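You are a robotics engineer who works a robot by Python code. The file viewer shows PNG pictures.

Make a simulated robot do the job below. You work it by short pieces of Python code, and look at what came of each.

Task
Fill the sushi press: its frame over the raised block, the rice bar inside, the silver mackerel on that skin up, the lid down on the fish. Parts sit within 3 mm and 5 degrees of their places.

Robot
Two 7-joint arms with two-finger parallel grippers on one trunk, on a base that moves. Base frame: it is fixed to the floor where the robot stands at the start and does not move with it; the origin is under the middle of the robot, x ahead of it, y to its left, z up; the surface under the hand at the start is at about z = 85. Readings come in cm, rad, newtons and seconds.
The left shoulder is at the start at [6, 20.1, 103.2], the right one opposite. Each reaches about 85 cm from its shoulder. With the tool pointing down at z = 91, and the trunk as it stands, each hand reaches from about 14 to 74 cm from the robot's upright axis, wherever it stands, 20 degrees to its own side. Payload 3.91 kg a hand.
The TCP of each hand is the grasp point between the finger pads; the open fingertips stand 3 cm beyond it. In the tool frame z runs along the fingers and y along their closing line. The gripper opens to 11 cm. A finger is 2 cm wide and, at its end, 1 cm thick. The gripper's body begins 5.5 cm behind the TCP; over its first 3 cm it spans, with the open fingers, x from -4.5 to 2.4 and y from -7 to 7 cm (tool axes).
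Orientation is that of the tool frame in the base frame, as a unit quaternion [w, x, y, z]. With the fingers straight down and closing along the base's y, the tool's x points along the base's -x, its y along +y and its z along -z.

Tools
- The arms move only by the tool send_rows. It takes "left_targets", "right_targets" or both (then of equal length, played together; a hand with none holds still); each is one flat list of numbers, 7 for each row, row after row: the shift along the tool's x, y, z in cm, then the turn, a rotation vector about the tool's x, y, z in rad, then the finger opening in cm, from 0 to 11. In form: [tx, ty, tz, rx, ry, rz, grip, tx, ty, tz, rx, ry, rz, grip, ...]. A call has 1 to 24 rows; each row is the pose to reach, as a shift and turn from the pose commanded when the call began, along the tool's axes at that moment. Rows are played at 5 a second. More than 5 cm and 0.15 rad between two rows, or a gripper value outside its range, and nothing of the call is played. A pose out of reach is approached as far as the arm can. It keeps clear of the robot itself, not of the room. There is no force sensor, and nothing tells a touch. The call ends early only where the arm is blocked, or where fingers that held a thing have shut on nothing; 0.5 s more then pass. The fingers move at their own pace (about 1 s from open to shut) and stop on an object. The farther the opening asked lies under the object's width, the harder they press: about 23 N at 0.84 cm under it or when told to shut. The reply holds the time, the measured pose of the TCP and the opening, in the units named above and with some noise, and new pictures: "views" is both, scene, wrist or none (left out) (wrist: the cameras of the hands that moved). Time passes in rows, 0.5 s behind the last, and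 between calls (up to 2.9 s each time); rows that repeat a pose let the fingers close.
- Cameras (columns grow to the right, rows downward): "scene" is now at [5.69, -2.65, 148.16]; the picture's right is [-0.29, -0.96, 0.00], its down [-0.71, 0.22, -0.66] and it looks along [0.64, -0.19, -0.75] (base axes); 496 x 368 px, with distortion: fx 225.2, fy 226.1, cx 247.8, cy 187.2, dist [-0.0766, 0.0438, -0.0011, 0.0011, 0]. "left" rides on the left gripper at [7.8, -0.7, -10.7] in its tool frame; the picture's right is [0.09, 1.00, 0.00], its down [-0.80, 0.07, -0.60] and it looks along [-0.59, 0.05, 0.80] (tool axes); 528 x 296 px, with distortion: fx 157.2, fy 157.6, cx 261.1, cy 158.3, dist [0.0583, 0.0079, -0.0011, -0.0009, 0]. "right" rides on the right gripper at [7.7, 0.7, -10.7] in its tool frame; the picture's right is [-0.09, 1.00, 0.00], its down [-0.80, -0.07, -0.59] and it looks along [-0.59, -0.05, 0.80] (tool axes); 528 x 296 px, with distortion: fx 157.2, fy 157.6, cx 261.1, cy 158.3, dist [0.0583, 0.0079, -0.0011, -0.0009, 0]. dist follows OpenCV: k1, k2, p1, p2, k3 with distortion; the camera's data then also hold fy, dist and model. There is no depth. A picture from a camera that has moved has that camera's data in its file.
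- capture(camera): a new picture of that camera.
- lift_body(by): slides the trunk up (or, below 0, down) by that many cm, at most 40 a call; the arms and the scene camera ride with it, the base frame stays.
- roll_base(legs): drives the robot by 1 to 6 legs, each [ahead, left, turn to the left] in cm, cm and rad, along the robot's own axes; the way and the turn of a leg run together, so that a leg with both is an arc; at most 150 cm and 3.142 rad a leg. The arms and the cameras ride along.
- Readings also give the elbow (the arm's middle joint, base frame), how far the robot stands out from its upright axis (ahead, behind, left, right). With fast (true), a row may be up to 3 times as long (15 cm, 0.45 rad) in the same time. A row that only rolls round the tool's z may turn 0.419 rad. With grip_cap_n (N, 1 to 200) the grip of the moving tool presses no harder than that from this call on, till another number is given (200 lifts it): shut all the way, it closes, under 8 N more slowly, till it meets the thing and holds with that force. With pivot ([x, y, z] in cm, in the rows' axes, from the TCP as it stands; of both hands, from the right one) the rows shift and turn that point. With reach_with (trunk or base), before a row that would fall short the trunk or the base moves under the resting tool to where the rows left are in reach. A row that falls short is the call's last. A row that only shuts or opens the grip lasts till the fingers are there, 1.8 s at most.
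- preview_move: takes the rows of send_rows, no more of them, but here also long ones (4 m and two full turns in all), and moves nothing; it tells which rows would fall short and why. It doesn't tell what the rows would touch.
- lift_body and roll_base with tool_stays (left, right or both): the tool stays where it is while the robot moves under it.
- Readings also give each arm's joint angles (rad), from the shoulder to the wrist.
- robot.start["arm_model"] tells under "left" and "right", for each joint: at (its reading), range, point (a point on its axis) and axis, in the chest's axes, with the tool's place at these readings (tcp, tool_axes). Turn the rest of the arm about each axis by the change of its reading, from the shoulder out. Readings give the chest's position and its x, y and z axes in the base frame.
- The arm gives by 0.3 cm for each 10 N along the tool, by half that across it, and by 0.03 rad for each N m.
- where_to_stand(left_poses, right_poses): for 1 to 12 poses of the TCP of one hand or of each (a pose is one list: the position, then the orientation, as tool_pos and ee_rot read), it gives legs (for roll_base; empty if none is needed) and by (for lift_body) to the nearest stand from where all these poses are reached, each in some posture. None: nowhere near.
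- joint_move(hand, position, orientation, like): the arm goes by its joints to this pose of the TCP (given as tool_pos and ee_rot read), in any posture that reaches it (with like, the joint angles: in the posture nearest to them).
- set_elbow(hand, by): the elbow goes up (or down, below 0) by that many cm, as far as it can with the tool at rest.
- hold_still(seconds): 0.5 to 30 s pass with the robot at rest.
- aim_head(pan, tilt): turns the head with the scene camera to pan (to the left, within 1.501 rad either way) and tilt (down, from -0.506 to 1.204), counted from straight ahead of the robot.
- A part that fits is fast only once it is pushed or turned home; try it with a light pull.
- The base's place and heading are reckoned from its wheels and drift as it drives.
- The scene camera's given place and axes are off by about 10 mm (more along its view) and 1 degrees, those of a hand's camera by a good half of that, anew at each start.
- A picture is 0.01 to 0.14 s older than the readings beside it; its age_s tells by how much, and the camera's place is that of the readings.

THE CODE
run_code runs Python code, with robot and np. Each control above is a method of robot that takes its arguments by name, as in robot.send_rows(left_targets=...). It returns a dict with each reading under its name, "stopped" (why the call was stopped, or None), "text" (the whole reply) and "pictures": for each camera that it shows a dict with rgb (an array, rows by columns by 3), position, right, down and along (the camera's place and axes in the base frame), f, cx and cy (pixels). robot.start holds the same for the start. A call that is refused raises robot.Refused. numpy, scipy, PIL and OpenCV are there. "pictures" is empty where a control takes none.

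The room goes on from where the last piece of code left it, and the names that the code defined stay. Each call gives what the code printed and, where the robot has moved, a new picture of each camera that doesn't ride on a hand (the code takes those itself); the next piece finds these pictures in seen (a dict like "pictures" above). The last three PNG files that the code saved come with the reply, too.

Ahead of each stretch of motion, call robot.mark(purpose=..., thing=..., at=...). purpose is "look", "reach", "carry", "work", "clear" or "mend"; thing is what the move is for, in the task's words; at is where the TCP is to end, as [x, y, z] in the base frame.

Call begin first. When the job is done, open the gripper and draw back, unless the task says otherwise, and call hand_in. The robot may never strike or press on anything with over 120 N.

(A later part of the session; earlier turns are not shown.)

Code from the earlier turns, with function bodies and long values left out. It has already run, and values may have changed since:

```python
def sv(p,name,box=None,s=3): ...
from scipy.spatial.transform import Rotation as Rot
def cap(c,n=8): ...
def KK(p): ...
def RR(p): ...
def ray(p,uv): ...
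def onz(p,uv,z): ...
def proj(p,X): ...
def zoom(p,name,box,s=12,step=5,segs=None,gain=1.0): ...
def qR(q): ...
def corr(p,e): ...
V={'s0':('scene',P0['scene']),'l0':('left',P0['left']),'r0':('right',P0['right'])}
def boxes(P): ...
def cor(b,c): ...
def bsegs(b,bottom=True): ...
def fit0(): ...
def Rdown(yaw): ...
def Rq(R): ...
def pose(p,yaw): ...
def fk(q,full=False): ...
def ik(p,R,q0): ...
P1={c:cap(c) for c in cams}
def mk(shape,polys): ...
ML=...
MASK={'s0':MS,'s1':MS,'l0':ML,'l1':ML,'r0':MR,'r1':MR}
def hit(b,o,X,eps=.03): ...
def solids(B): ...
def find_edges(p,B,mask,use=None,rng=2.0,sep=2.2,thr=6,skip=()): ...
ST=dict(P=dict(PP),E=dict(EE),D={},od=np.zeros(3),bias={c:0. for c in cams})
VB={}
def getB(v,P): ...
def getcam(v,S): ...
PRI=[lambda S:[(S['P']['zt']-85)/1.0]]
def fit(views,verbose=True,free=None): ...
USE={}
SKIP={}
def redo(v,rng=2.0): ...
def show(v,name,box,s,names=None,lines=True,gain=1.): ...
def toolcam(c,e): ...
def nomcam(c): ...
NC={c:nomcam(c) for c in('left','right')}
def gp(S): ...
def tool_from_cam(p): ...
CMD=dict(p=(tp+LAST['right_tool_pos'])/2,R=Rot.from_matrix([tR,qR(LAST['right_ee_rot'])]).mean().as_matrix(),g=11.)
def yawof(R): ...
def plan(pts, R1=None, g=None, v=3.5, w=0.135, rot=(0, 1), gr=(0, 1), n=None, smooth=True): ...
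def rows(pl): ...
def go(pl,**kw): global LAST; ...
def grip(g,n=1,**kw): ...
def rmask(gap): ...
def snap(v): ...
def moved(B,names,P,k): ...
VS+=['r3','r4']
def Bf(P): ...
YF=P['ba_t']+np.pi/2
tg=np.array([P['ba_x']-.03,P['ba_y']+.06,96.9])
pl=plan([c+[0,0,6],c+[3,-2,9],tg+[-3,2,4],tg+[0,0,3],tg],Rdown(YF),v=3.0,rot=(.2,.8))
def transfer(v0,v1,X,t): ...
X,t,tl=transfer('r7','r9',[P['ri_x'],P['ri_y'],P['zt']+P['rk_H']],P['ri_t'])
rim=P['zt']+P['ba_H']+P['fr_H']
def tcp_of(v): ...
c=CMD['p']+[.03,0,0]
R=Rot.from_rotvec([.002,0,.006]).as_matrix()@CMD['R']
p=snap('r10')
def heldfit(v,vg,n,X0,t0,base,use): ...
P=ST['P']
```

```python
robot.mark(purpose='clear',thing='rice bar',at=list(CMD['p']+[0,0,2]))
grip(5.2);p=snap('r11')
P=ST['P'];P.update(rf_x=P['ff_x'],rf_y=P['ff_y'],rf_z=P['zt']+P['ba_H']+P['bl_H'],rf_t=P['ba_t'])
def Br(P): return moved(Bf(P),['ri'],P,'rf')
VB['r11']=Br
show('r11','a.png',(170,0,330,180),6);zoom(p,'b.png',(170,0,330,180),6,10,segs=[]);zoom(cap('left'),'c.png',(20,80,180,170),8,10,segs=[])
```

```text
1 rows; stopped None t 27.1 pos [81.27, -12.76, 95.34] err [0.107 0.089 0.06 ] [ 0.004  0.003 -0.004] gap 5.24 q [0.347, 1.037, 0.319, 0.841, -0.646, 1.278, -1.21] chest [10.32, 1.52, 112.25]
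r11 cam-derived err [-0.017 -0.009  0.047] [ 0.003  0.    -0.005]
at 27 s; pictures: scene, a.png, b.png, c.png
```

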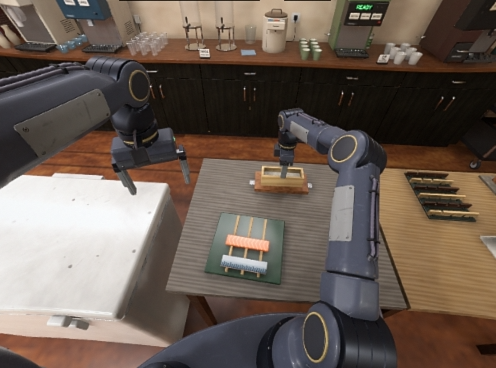

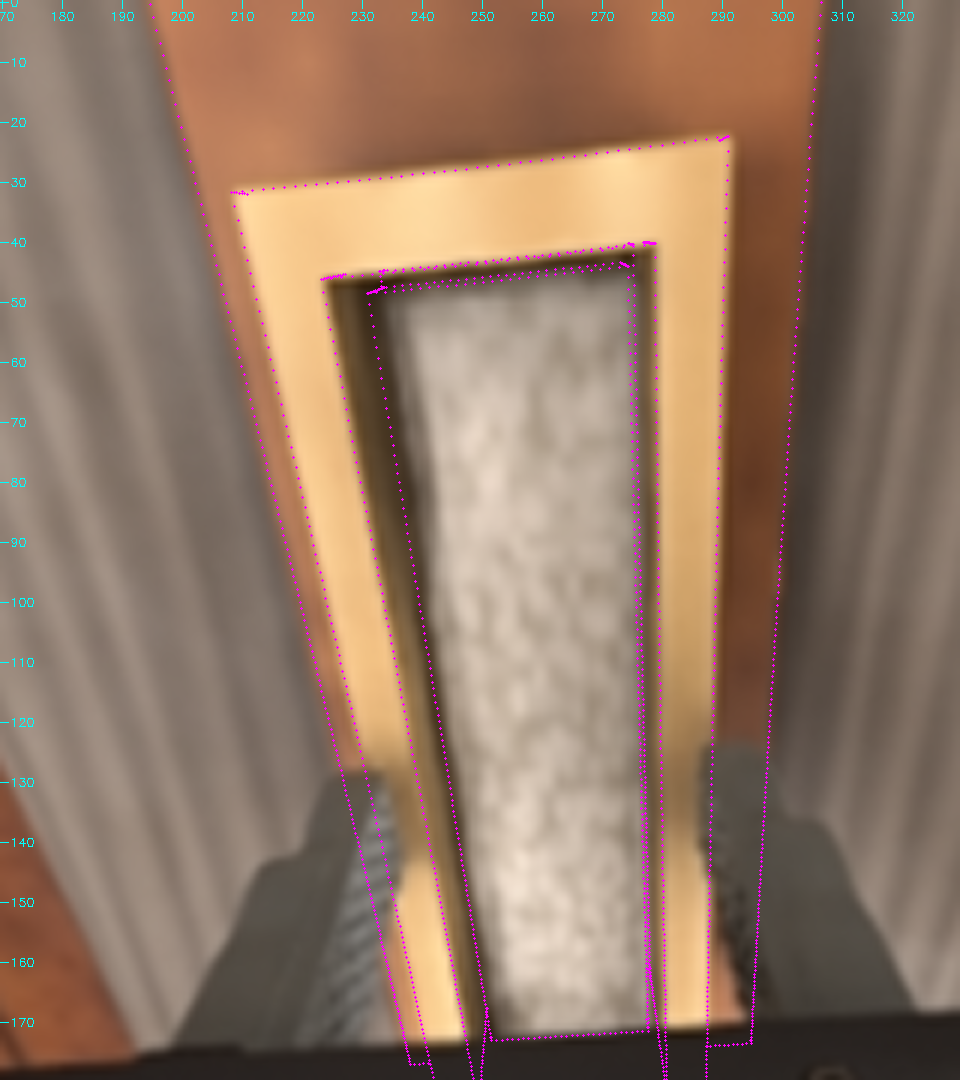

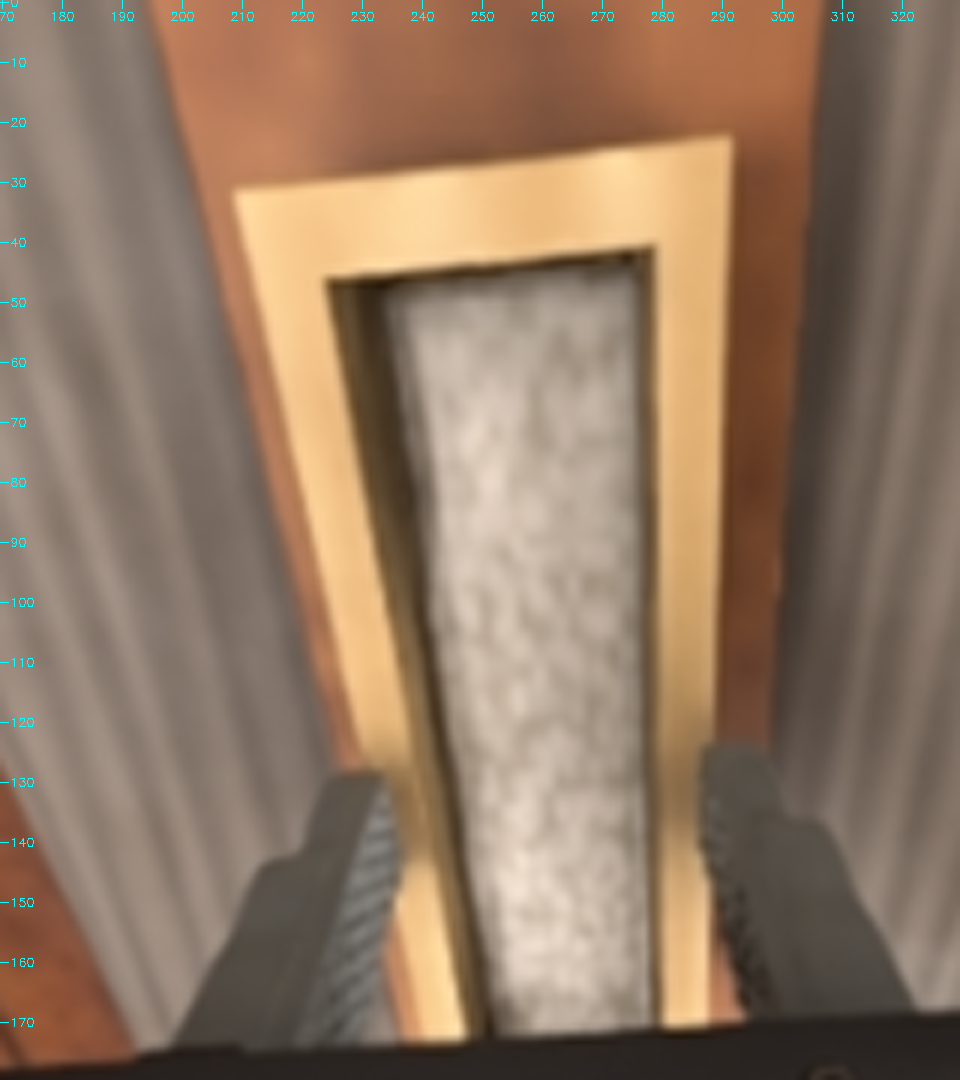

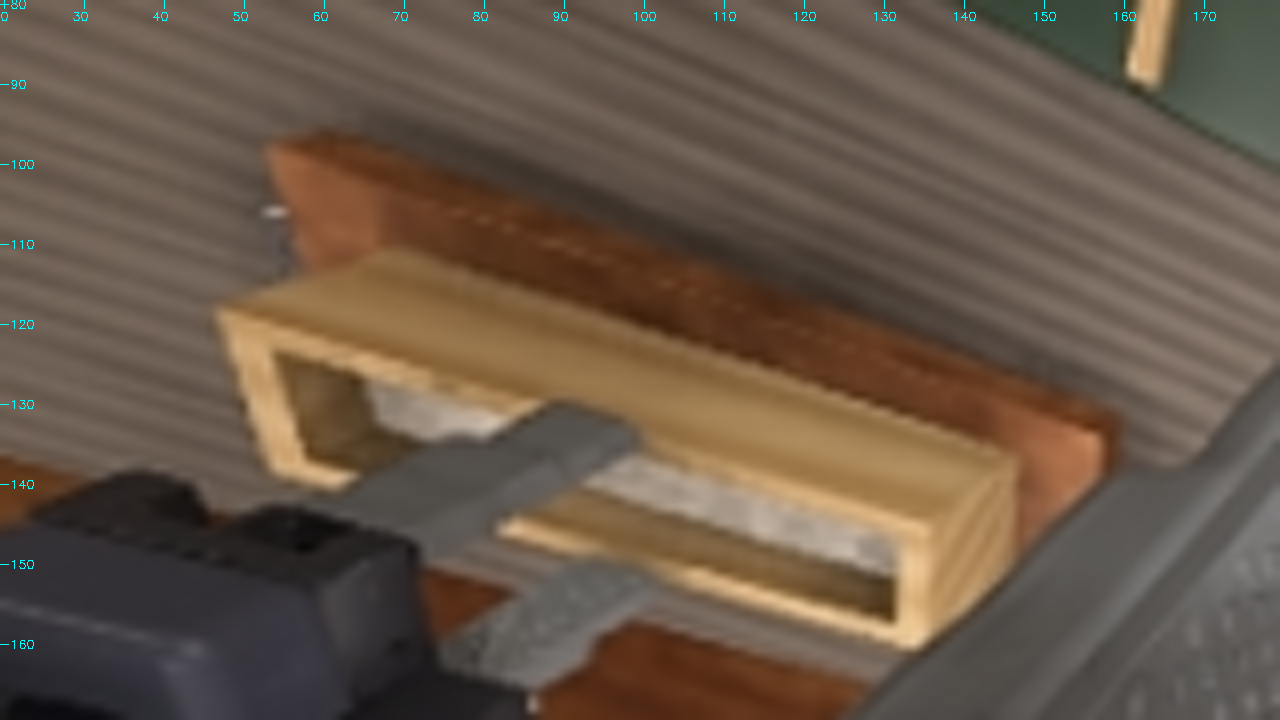

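```python
V['l11']=('left',cap('left'));VB['l11']=Br;MASK['l11']=ML|mk((296,528),[[(0,140),(60,140),(85,129),(100,131),(100,137),(85,146),(103,150),(90,170),(0,170)]])
show('l11','c.png',(20,80,180,170),8)
P=ST['P'];YM=P['ma_t']+np.pi/2;GM=np.array([P['ma_x']-.02,P['ma_y']-.02,P['zt']+P['rk_H']+3.24]);print(GM)
robot.mark(purpose='reach',thing='silver mackerel',at=list(GM))
c=CMD['p']
pl=plan([c+[-1,.5,4],c+[-14,6,4],np.r_[GM[:2],97],np.r_[GM[:2],95],GM],Rdown(YM),5.3,rot=(.2,.8),gr=(.4,.7),v=3.8)
print([(q[0].round(1).tolist()) for q in pl],robot.preview_move(right_targets=rows(pl))['text'])
go(pl);p=snap('r12');VB['r12']=Br;USE['r12']=['ma','sa','ba','fr'];VS.append('r12')
FREE=lambda:[k for k in ST['P'] if not(k[0]=='r' and k[1].isdigit())]
for rg in[2.2,1.3]:
    redo('r12',rg);fit(VS,verbose=False,free=FREE())
P=ST['P'];print({k:round(P[k],3) for k in P if k[:2] in('ma','zt','rk')},tcp_of('r12')[0],yawof(tcp_of('r12')[1])-np.pi/2)
show('r12','a.png',(0,0,528,190),3);zoom(p,'b.png',(170,0,330,180),6,10,segs=[])
```

```text
[45.116  1.739 90.175]
[[81.0, -12.8, 95.6], [80.4, -12.5, 96.4], [78.9, -11.9, 97.1], [76.7, -10.9, 97.7], [73.7, -9.7, 98.0], [70.4, -8.3, 98.2], [67.0, -7.0, 98.1], [63.6, -5.6, 98.0], [60.3, -4.3, 97.7], [56.9, -2.9, 97.3], [53.6, -1.6, 96.7], [50.3, -0.3, 95.9], [47.5, 0.8, 94.8], [45.7, 1.5, 93.2], [45.2, 1.7, 91.6], [45.1, 1.7, 90.5], [45.1, 1.7, 90.2]] every row is in reach
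17 rows; stopped None t 30.9 pos [45.21, 1.91, 90.03] err [ 0.094  0.171 -0.145] [-0.003 -0.003  0.004] gap 5.24 q [-0.159, 0.717, 0.173, 2.213, -0.991, 0.552, 0.134] chest [10.3, 1.56, 112.19]
r12 cam-derived err [-0.019  0.169 -0.048] [-0.004 -0.002  0.004]
{'zt': np.float64(84.846), 'rk_H': np.float64(2.069), 'ma_x': np.float64(45.119), 'ma_y': np.float64(1.762), 'ma_t': np.float64(-0.166), 'ma_A': np.float64(3.731), 'ma_B': np.float64(14.325), 'ma_H': np.float64(0.557)} [45.152  1.9   90.221] -0.16050610532039022
at 31 s; pictures: scene, c.png, a.png, b.png
```

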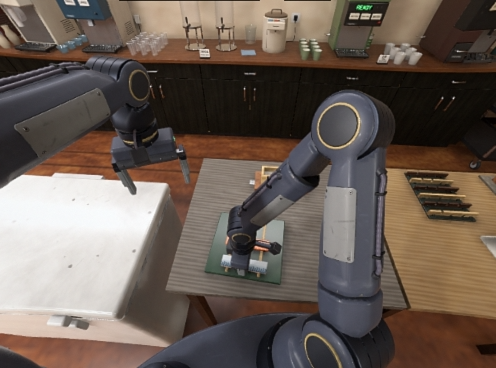

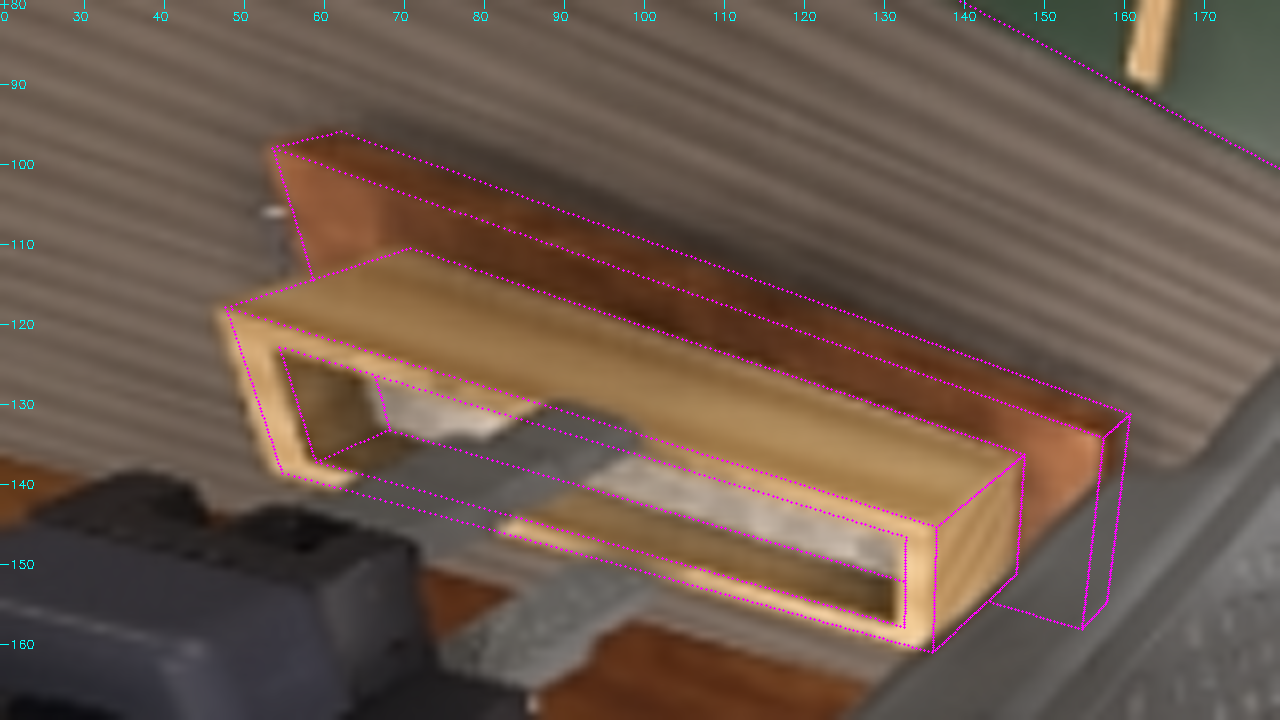

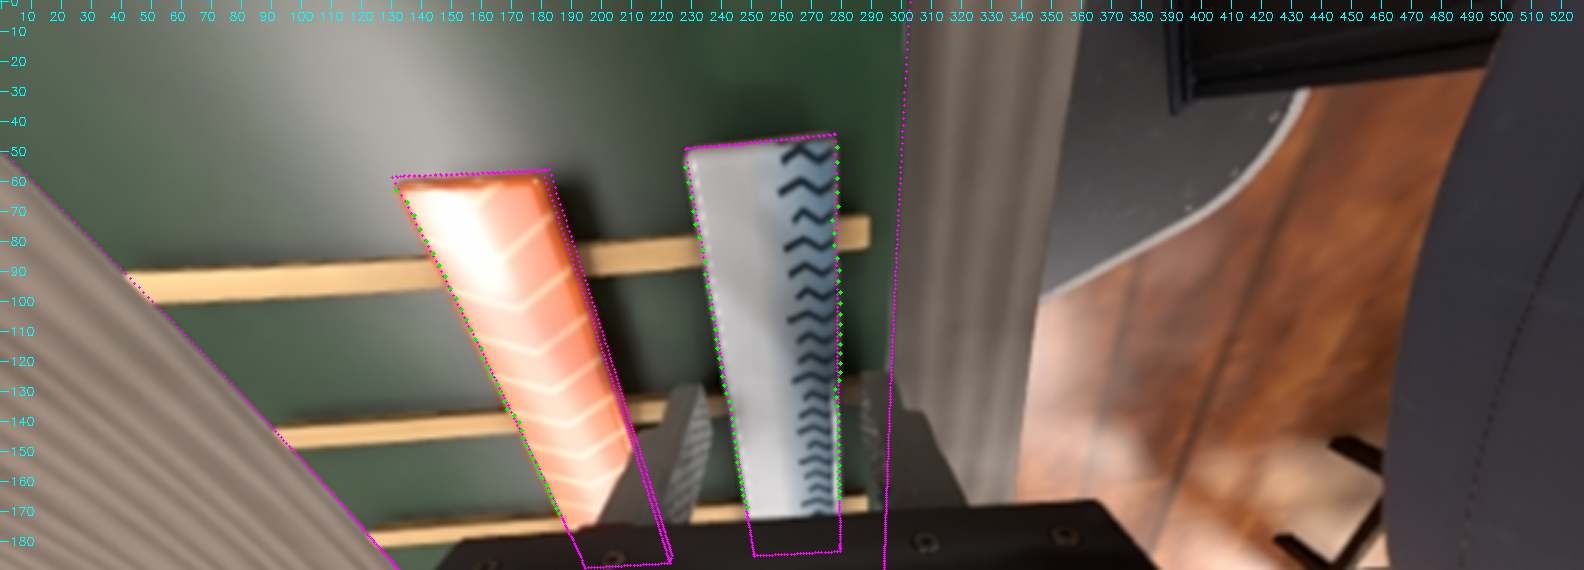

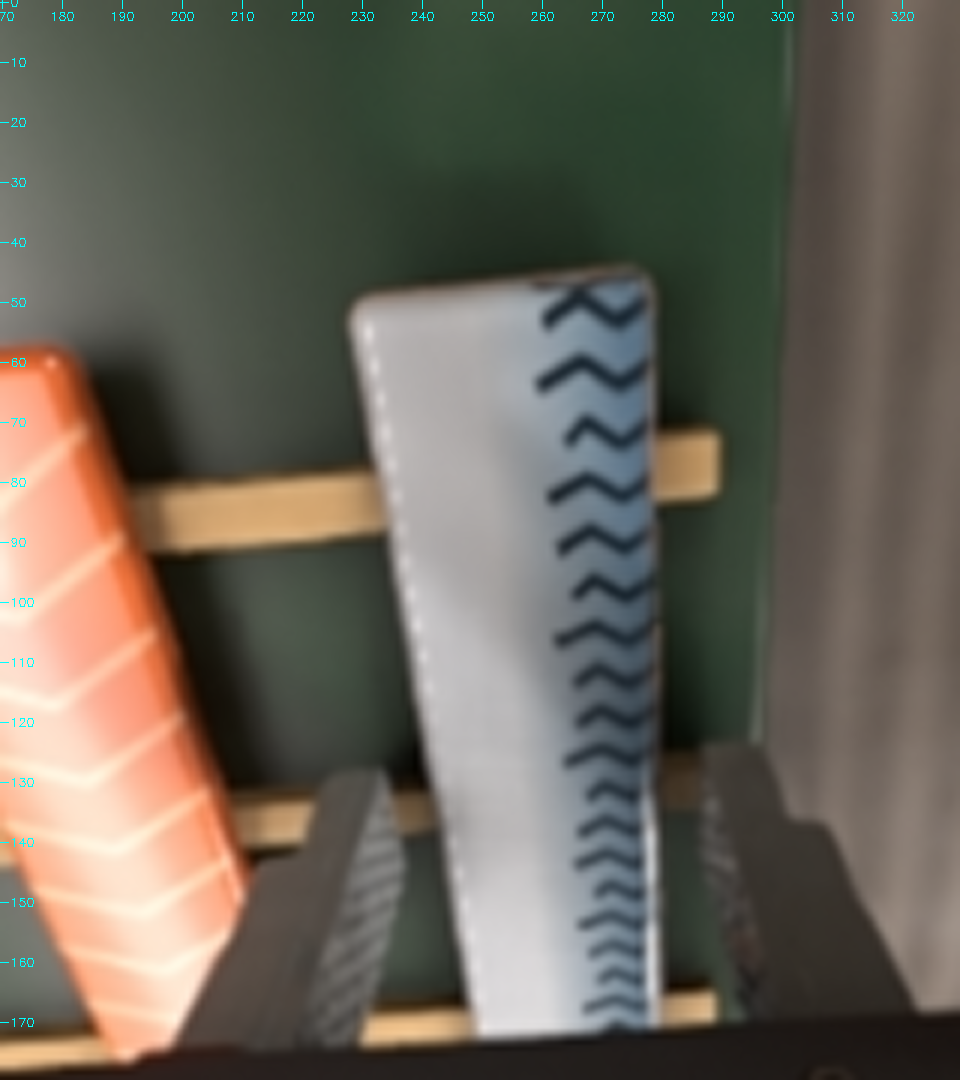

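```python
_boxes0=boxes
def boxes(P):
    B=_boxes0(P);t=P['tr_t']
    for k in(-1,0,1): B[f'k{k+1}']=(P['k_x']-k*P['k_s']*np.sin(t),P['k_y']+k*P['k_s']*np.cos(t),t,P['k_A'],P['k_B'],P['zt']+P['tr_H'],P['zt']+P['k_H'])
    return B
P=ST['P'];z=P['zt']+P['rk_H']
X=onz(getcam('l0',ST),[(214.2,62),(240.7,69.5),(266.3,76.6)],z);Y=onz(getcam('r2',ST),[(364.5,105.5),(404.5,97.3),(451,87.2)],z);print(X,Y)
cc=(X.mean(0)+Y.mean(0))/2
P.update(k_x=cc[0],k_y=cc[1],k_s=np.linalg.norm(X[2]-X[0])/2,k_A=np.linalg.norm(X.mean(0)-Y.mean(0)),k_B=.85,k_H=P['rk_H'])
for v in['r3','r4','r7','r12']: USE[v]=USE[v]+['k0','k1','k2']
for v in VS: SKIP[v]={(f'k{k}',e) for k in range(3) for e in range(4,12)}
for rg in[1.8,1.2]:
    for v in['s0','l0','r0','s1','l1','r1','r2','r3','r4','r7','r12']: redo(v,rg if v not in('s0','s1') else 1.2)
    fit(VS,verbose=False,free=FREE())
P=ST['P'];print({k:round(float(P[k]),3) for k in P if k[:2] in('ma','zt','rk','k_','tp')},tcp_of('r12')[0],ST['E']['right'])
show('r12','a.png',(40,20,330,180),5)
```

```text
[[41.444 -2.511 86.915]
 [42.139  2.317 86.915]
 [42.877  7.281 86.915]] [[62.16  -5.814 86.915]
 [62.969 -0.849 86.915]
 [63.75   4.172 86.915]]
{'zt': 84.895, 'rk_H': 2.057, 'ma_x': 45.113, 'ma_y': 1.744, 'ma_t': -0.167, 'ma_A': 3.7, 'ma_B': 14.303, 'ma_H': 0.562, 'tp_y': 5.561, 'tp_z': 3.0, 'k_x': 52.619, 'k_y': 0.749, 'k_s': 5.006, 'k_A': 20.998, 'k_B': 0.736, 'k_H': 1.898} [45.142  1.838 90.173] [ 0.069  0.657 -0.863  0.003 -0.001 -0.003]
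at 31 s; pictures: a.png
```

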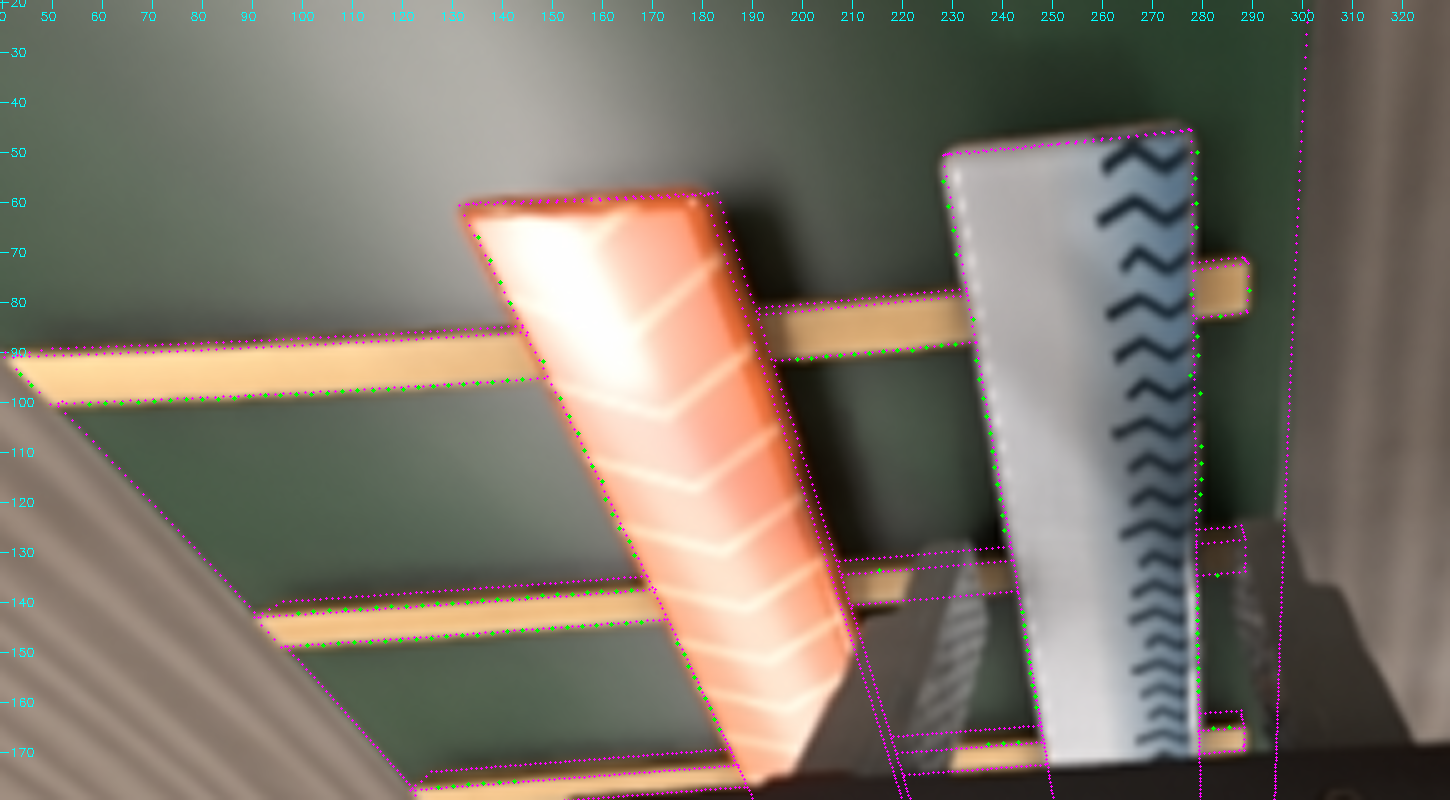

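```python
c=CMD['p']+[-.02,-.08,-.2];R=Rot.from_rotvec([.002,0.001,-.004]).as_matrix()@CMD['R']
go([(c,R,4.8),(c,R,2.8)],grip_cap_n=4);p=snap('r13')
P=ST['P'];P.update(m3_x=P['ma_x'],m3_y=P['ma_y'],m3_t=P['ma_t'])
VB['r13']=lambda P:moved(Br(P),['ma'],{**P,'m3_z':P['zt']+P['rk_H']},'m3');USE['r13']=USE['r12'];SKIP['r13']=SKIP['r12'];VS.append('r13')
PRI.append(lambda S:[(S['P']['m3_y']-S['P']['ma_y'])/.03])
for rg in[2.2,1.3]:
    redo('r13',rg);fit(VS,verbose=False,free=FREE())
P=ST['P'];print({k:round(float(P[k]),3) for k in P if k[:2] in('ma','m3','zt','rk','k_')},tcp_of('r13')[0],yawof(tcp_of('r13')[1])-np.pi/2)
show('r13','a.png',(170,0,330,180),6)
```

```text
2 rows; stopped None t 32.4 pos [45.26, 1.78, 89.86] err [ 0.164  0.121 -0.115] [-0.003  0.001 -0.002] gap 3.76 q [-0.152, 0.721, 0.171, 2.213, -0.99, 0.543, 0.136] chest [10.29, 1.56, 112.19]
r13 cam-derived err [ 0.181  0.152 -0.059] [-0.001  0.    -0.002]
{'zt': 84.897, 'rk_H': 2.055, 'ma_x': 45.131, 'ma_y': 1.748, 'ma_t': -0.167, 'ma_A': 3.705, 'ma_B': 14.3, 'ma_H': 0.559, 'k_x': 52.639, 'k_y': 0.75, 'k_s': 5.003, 'k_A': 20.984, 'k_B': 0.738, 'k_H': 1.891, 'm3_x': 45.174, 'm3_y': 1.748, 'm3_t': -0.173} [45.185  1.792 89.986] -0.17102387182479828
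at 32 s; pictures: scene, a.png
```

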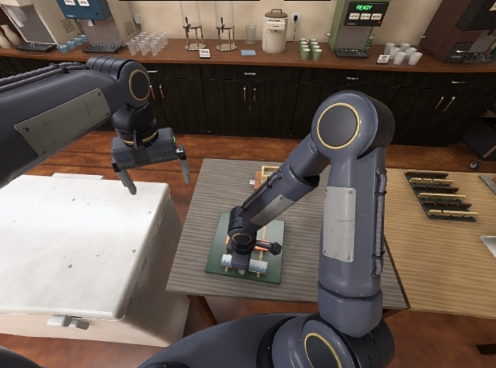

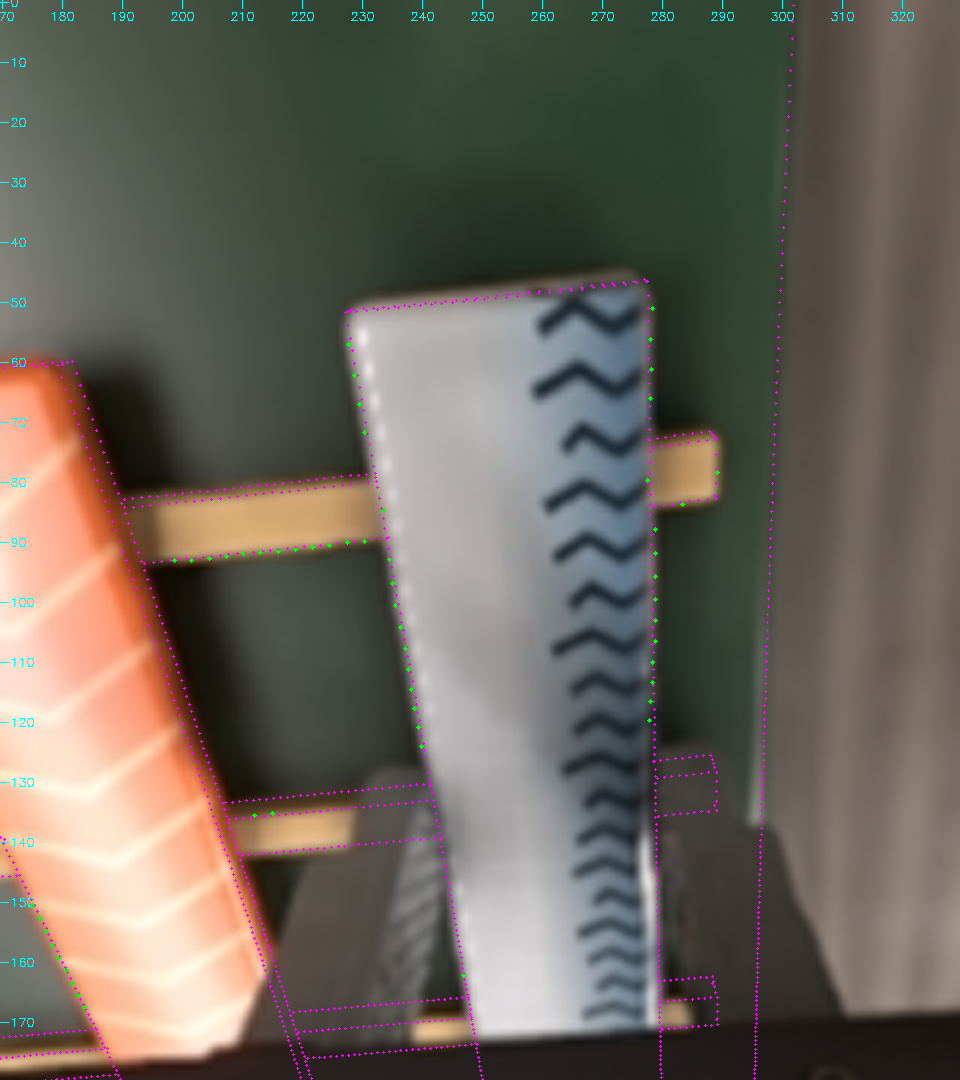

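```python
P=ST['P'];YF=P['ff_t']+.004
tg=np.array([P['ff_x']-.05,P['ff_y']+.04,96.2]);c=CMD['p']
pl=plan([c+[0,0,6],c+[4,-2,9],tg+[-6,2.5,4],tg+[0,0,3],tg],Rot.from_rotvec([.002,0,0]).as_matrix()@Rdown(YF),v=3.5,rot=(.2,.8))
print([(q[0].round(1).tolist()) for q in pl])
robot.mark(purpose='carry',thing='silver mackerel',at=[tg[0],tg[1],95.1])
go(pl);p=snap('r14');SKIP['r14']=SKIP['r12']
heldfit('r14','r13',['ma'],[P['m3_x'],P['m3_y'],P['zt']+P['rk_H']],P['m3_t'],Br,['fr','fi','ba','k0','k1'])
show('r14','a.png',(170,0,330,180),6)
V['l14']=('left',cap('left'));VB['l14']=VB['r14'];show('l14','c.png',(20,80,180,170),8)
```

```text
[[45.1, 1.7, 90.3], [45.2, 1.6, 91.3], [45.7, 1.4, 92.7], [47.1, 0.8, 94.4], [49.4, -0.2, 95.8], [52.4, -1.4, 96.8], [55.5, -2.6, 97.6], [58.7, -3.9, 98.1], [61.9, -5.2, 98.5], [65.1, -6.4, 98.8], [68.3, -7.7, 98.9], [71.5, -9.0, 98.9], [74.7, -10.2, 98.8], [77.3, -11.3, 98.5], [79.4, -12.1, 98.0], [80.7, -12.6, 97.3], [81.2, -12.8, 96.5], [81.2, -12.8, 96.2]]
18 rows; stopped None t 36.7 pos [81.35, -12.81, 96.07] err [ 0.16   0.012 -0.13 ] [ 0.001 -0.003 -0.   ] gap 3.76 q [0.339, 1.026, 0.314, 0.833, -0.637, 1.29, -1.216] chest [10.25, 1.63, 112.08]
r14 cam-derived err [ 0.109 -0.011 -0.012] [ 0.    -0.002  0.   ]
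frame 81.24813201339006 -12.86073914503284 1.5152609783847386 92.00496644485838 held-frame [0.05  0.035 1.119] 0.00238975505173622 [ 0.002 -0.003] tcp [ 81.296 -12.788  96.158] cmd [ 81.19  -12.822  96.2  ]
at 37 s; pictures: scene, a.png, c.png
```

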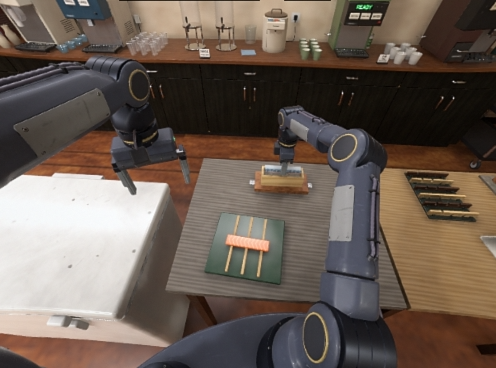

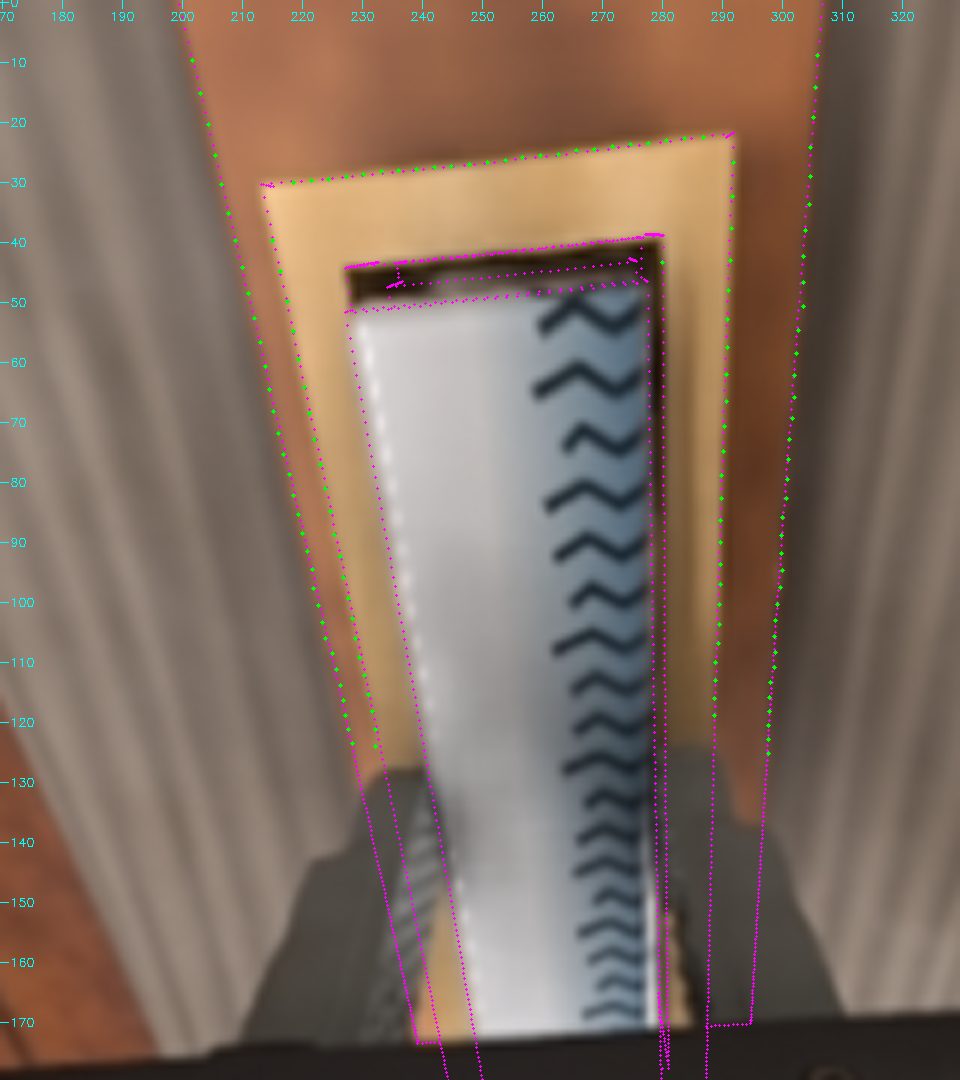

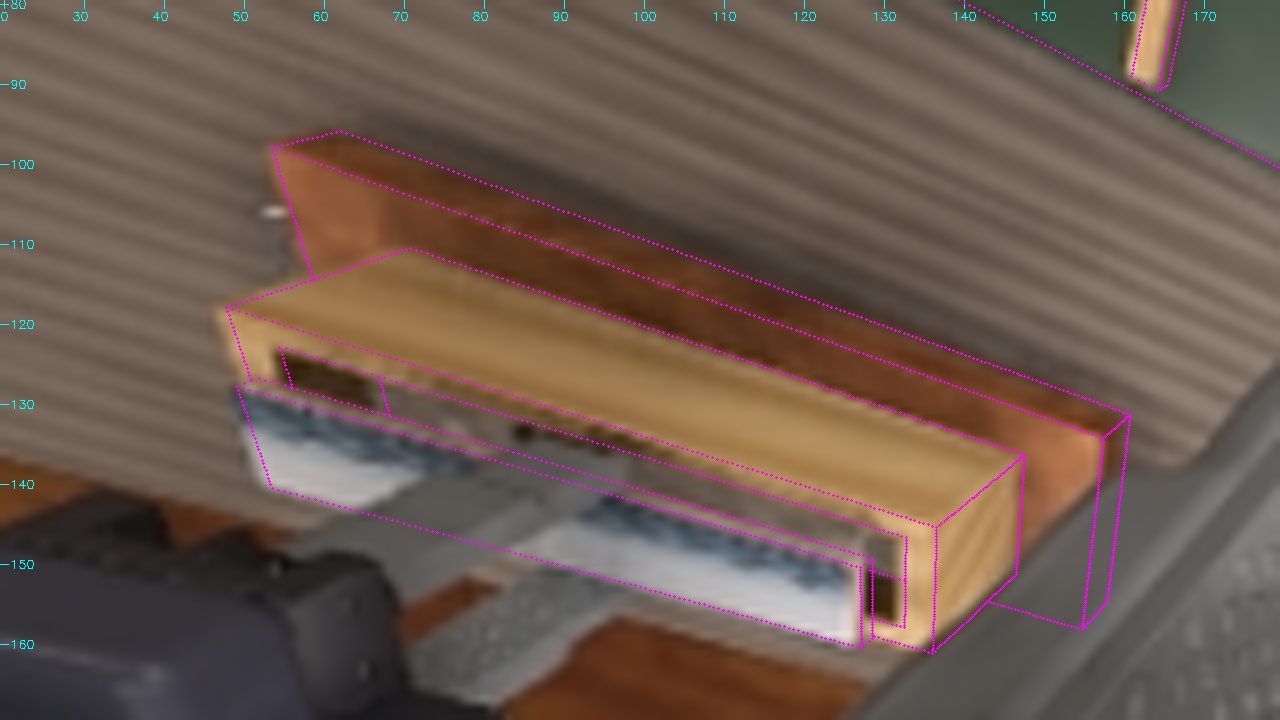

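```python
c=CMD['p']+[-.075,-.08,0];R=Rot.from_rotvec([0,0.001,-.002]).as_matrix()@CMD['R']
go([(c+[0,0,-d],R,CMD['g']) for d in(.2,.55,.88,1.05)]);p=snap('r15');SKIP['r15']=SKIP['r12'];P=ST['P']
heldfit('r15','r13',['ma'],[P['m3_x'],P['m3_y'],P['zt']+P['rk_H']],P['m3_t'],Br,['fr','fi','ba','k0','k1'])
zoom(p,'a.png',(170,0,330,180),6,10,segs=[]);zoom(cap('left'),'c.png',(20,80,180,170),8,10,segs=[])
```

```text
4 rows; stopped None t 37.7 pos [81.14, -12.91, 95.22] err [ 0.025 -0.008  0.07 ] [ 0.002 -0.003  0.005] gap 3.76 q [0.346, 1.033, 0.311, 0.85, -0.639, 1.267, -1.215] chest [10.24, 1.63, 112.09]
r15 cam-derived err [0.092 0.092 0.07 ] [ 0.003 -0.003  0.004]
frame 81.25877955243278 -12.84953291333275 1.51521890111957 92.00799256258694 held-frame [-0.115 -0.077  0.161] 0.004684000519063591 [ 0.003 -0.003] tcp [ 81.14  -12.89   95.209] cmd [ 81.115 -12.902  95.15 ]
at 38 s; pictures: scene, a.png, c.png
```

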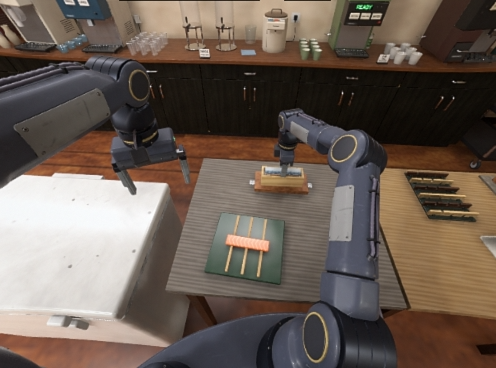

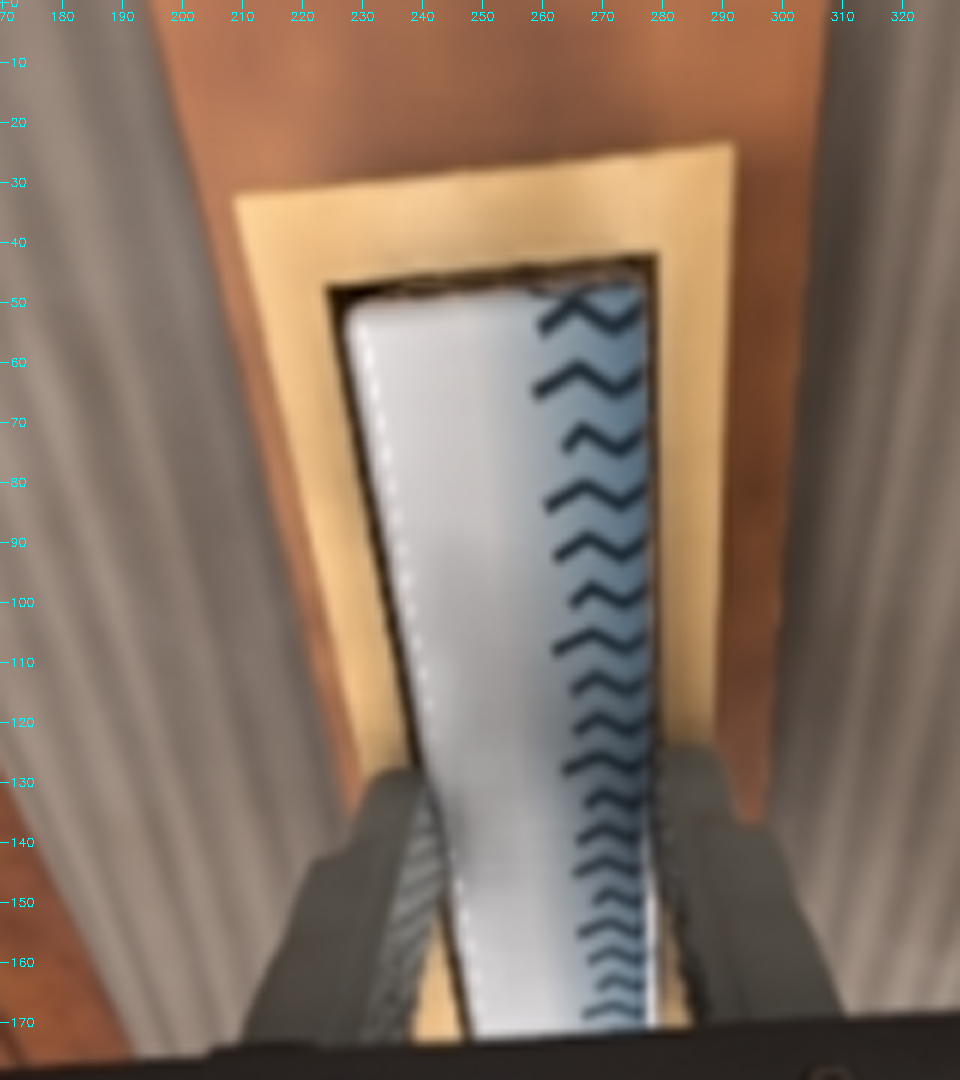

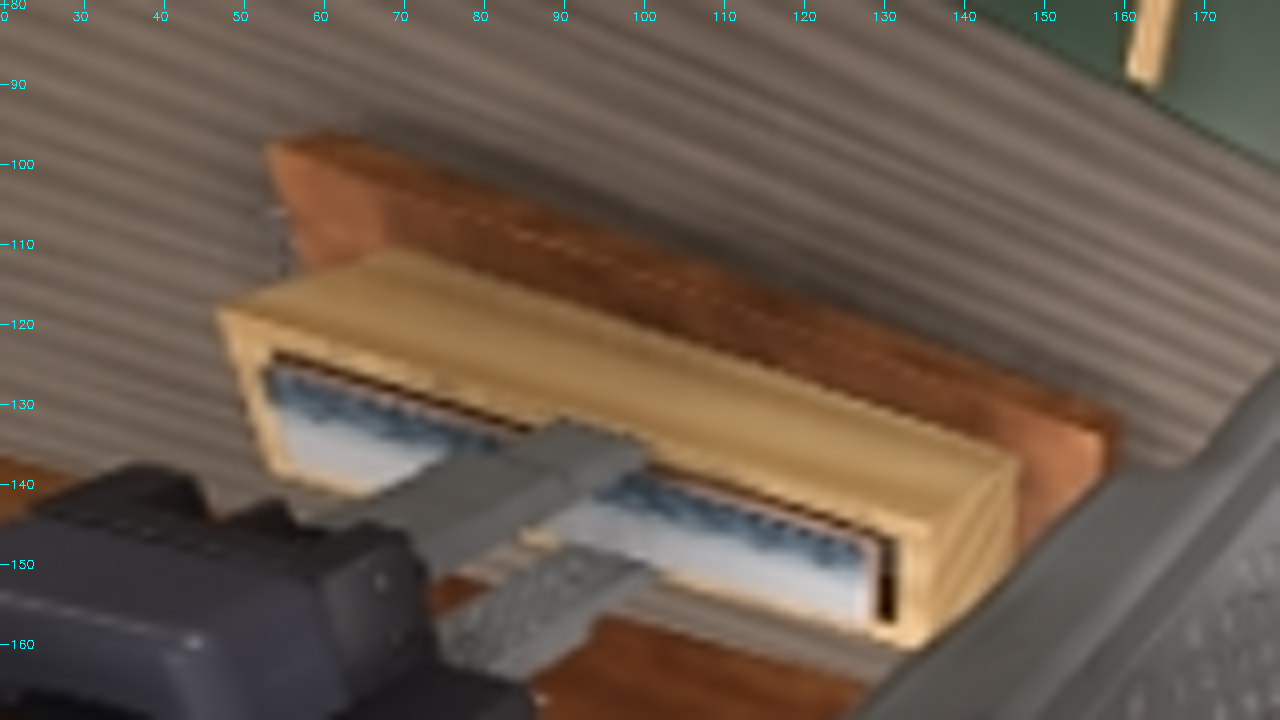

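```python
go([(CMD['p']+[.06,.02,-.13],Rot.from_rotvec([0,0,-.003]).as_matrix()@CMD['R'],CMD['g'])]);p=snap('r16');SKIP['r16']=SKIP['r12'];P=ST['P']
VS.remove('r14')
heldfit('r16','r13',['ma'],[P['m3_x'],P['m3_y'],P['zt']+P['rk_H']],P['m3_t'],Br,['fr','fi','ba','k0','k1'])
P=ST['P']
if abs(P['r16_x']-P['ff_x'])<.11 and abs(P['r16_y']-P['ff_y'])<.12:
    robot.mark(purpose='clear',thing='silver mackerel',at=list(CMD['p']+[0,0,2]))
    grip(5.0);p=snap('r17')
zoom(p,'a.png',(170,0,330,180),6,10,segs=[]);zoom(cap('left'),'c.png',(20,80,180,170),8,10,segs=[])
```

```text
1 rows; stopped None t 38.2 pos [81.16, -12.9, 95.21] err [-0.015 -0.018  0.19 ] [ 0.001 -0.001 -0.002] gap 3.76 q [0.344, 1.037, 0.309, 0.843, -0.637, 1.271, -1.21] chest [10.2, 1.63, 112.09]
r16 cam-derived err [-0.115  0.104  0.273] [ 0.001 -0.001  0.001]
frame 81.24892472357195 -12.832759059218358 1.5151805373593066 92.0300509366629 held-frame [-0.113 -0.073  0.138] -0.0018455244092239198 [ 0.001 -0.002] tcp [ 81.133 -12.861  95.209] cmd [ 81.175 -12.882  95.02 ]
at 38 s; pictures: scene, a.png, c.png
```

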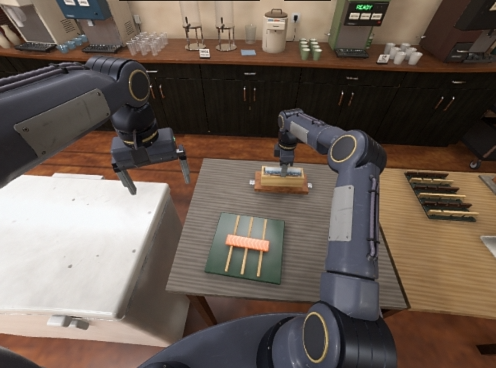

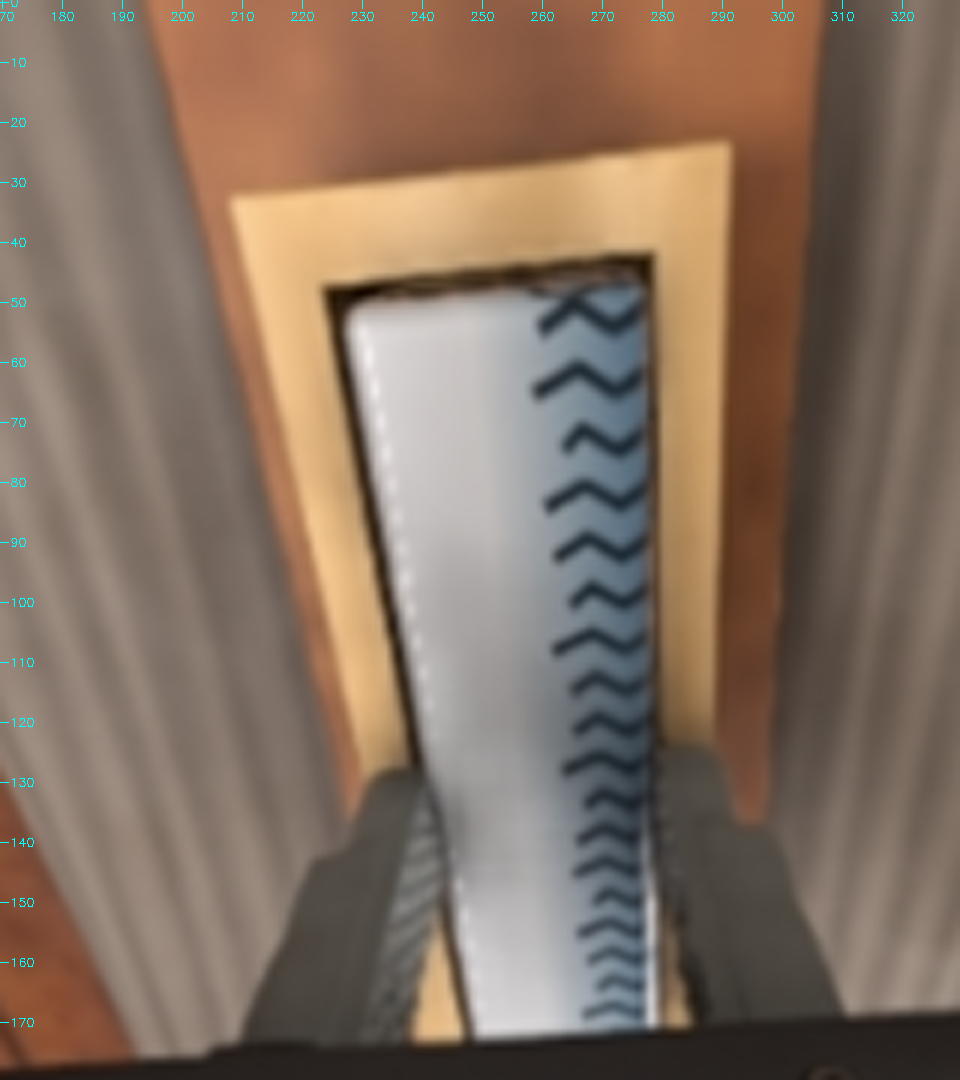

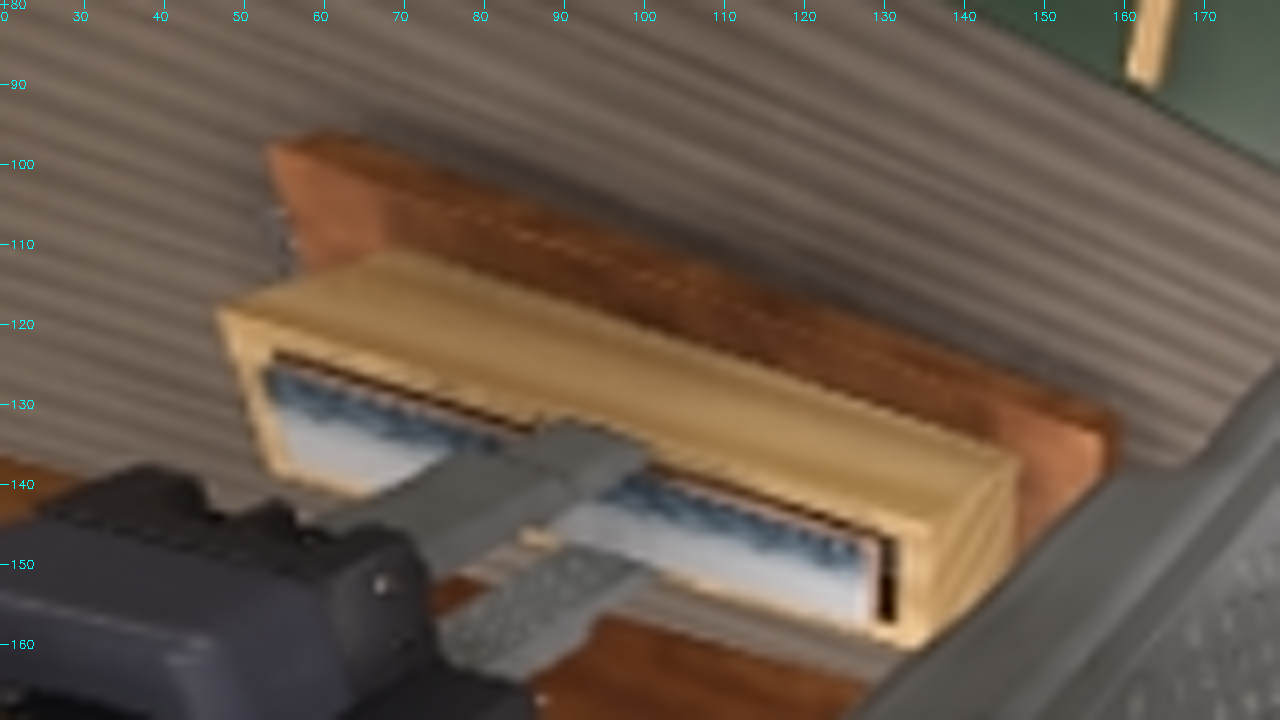

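```python
go([(CMD['p']+[0,0,.24],CMD['R'],CMD['g'])]);p=snap('r17');SKIP['r17']=SKIP['r12'];P=ST['P']
VS.remove('r15')
heldfit('r17','r13',['ma'],[P['m3_x'],P['m3_y'],P['zt']+P['rk_H']],P['m3_t'],Br,['fr','fi','ba','k0','k1'])
P=ST['P']
zoom(p,'b.png',(170,0,330,180),6,10,segs=[])
if abs(P['r17_x']-P['ff_x'])<.125 and abs(P['r17_y']-P['ff_y'])<.125:
    robot.mark(purpose='clear',thing='silver mackerel',at=list(CMD['p']+[0,0,2]))
    grip(5.0);p=snap('r18')
zoom(p,'a.png',(170,0,330,180),6,10,segs=[]);zoom(cap('left'),'c.png',(20,80,180,170),8,10,segs=[])
```

```text
1 rows; stopped None t 38.5 pos [81.16, -12.9, 95.21] err [-0.015 -0.018 -0.05 ] [ 0.001 -0.001 -0.002] gap 3.76 q [0.344, 1.037, 0.307, 0.843, -0.637, 1.272, -1.21] chest [10.22, 1.64, 112.08]
r17 cam-derived err [-0.112  0.103  0.031] [0.001 0.    0.   ]
frame 81.23355197716606 -12.832284290039173 1.5145907676932757 92.052018790407 held-frame [-0.116 -0.063  0.137] -0.0019410011925644621 [ 0.001 -0.   ] tcp [ 81.122 -12.849  95.217] cmd [ 81.175 -12.882  95.26 ]
1 rows; stopped None t 39.3 pos [81.25, -12.99, 95.18] err [ 0.075 -0.108 -0.08 ] [ 0.001  0.002 -0.002] gap 5.07 q [0.344, 1.037, 0.309, 0.84, -0.637, 1.274, -1.211] chest [10.25, 1.63, 112.08]
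r18 cam-derived err [ 0.071 -0.072 -0.005] [ 0.001  0.001 -0.   ]
at 39 s; pictures: scene, b.png, a.png, c.png
```

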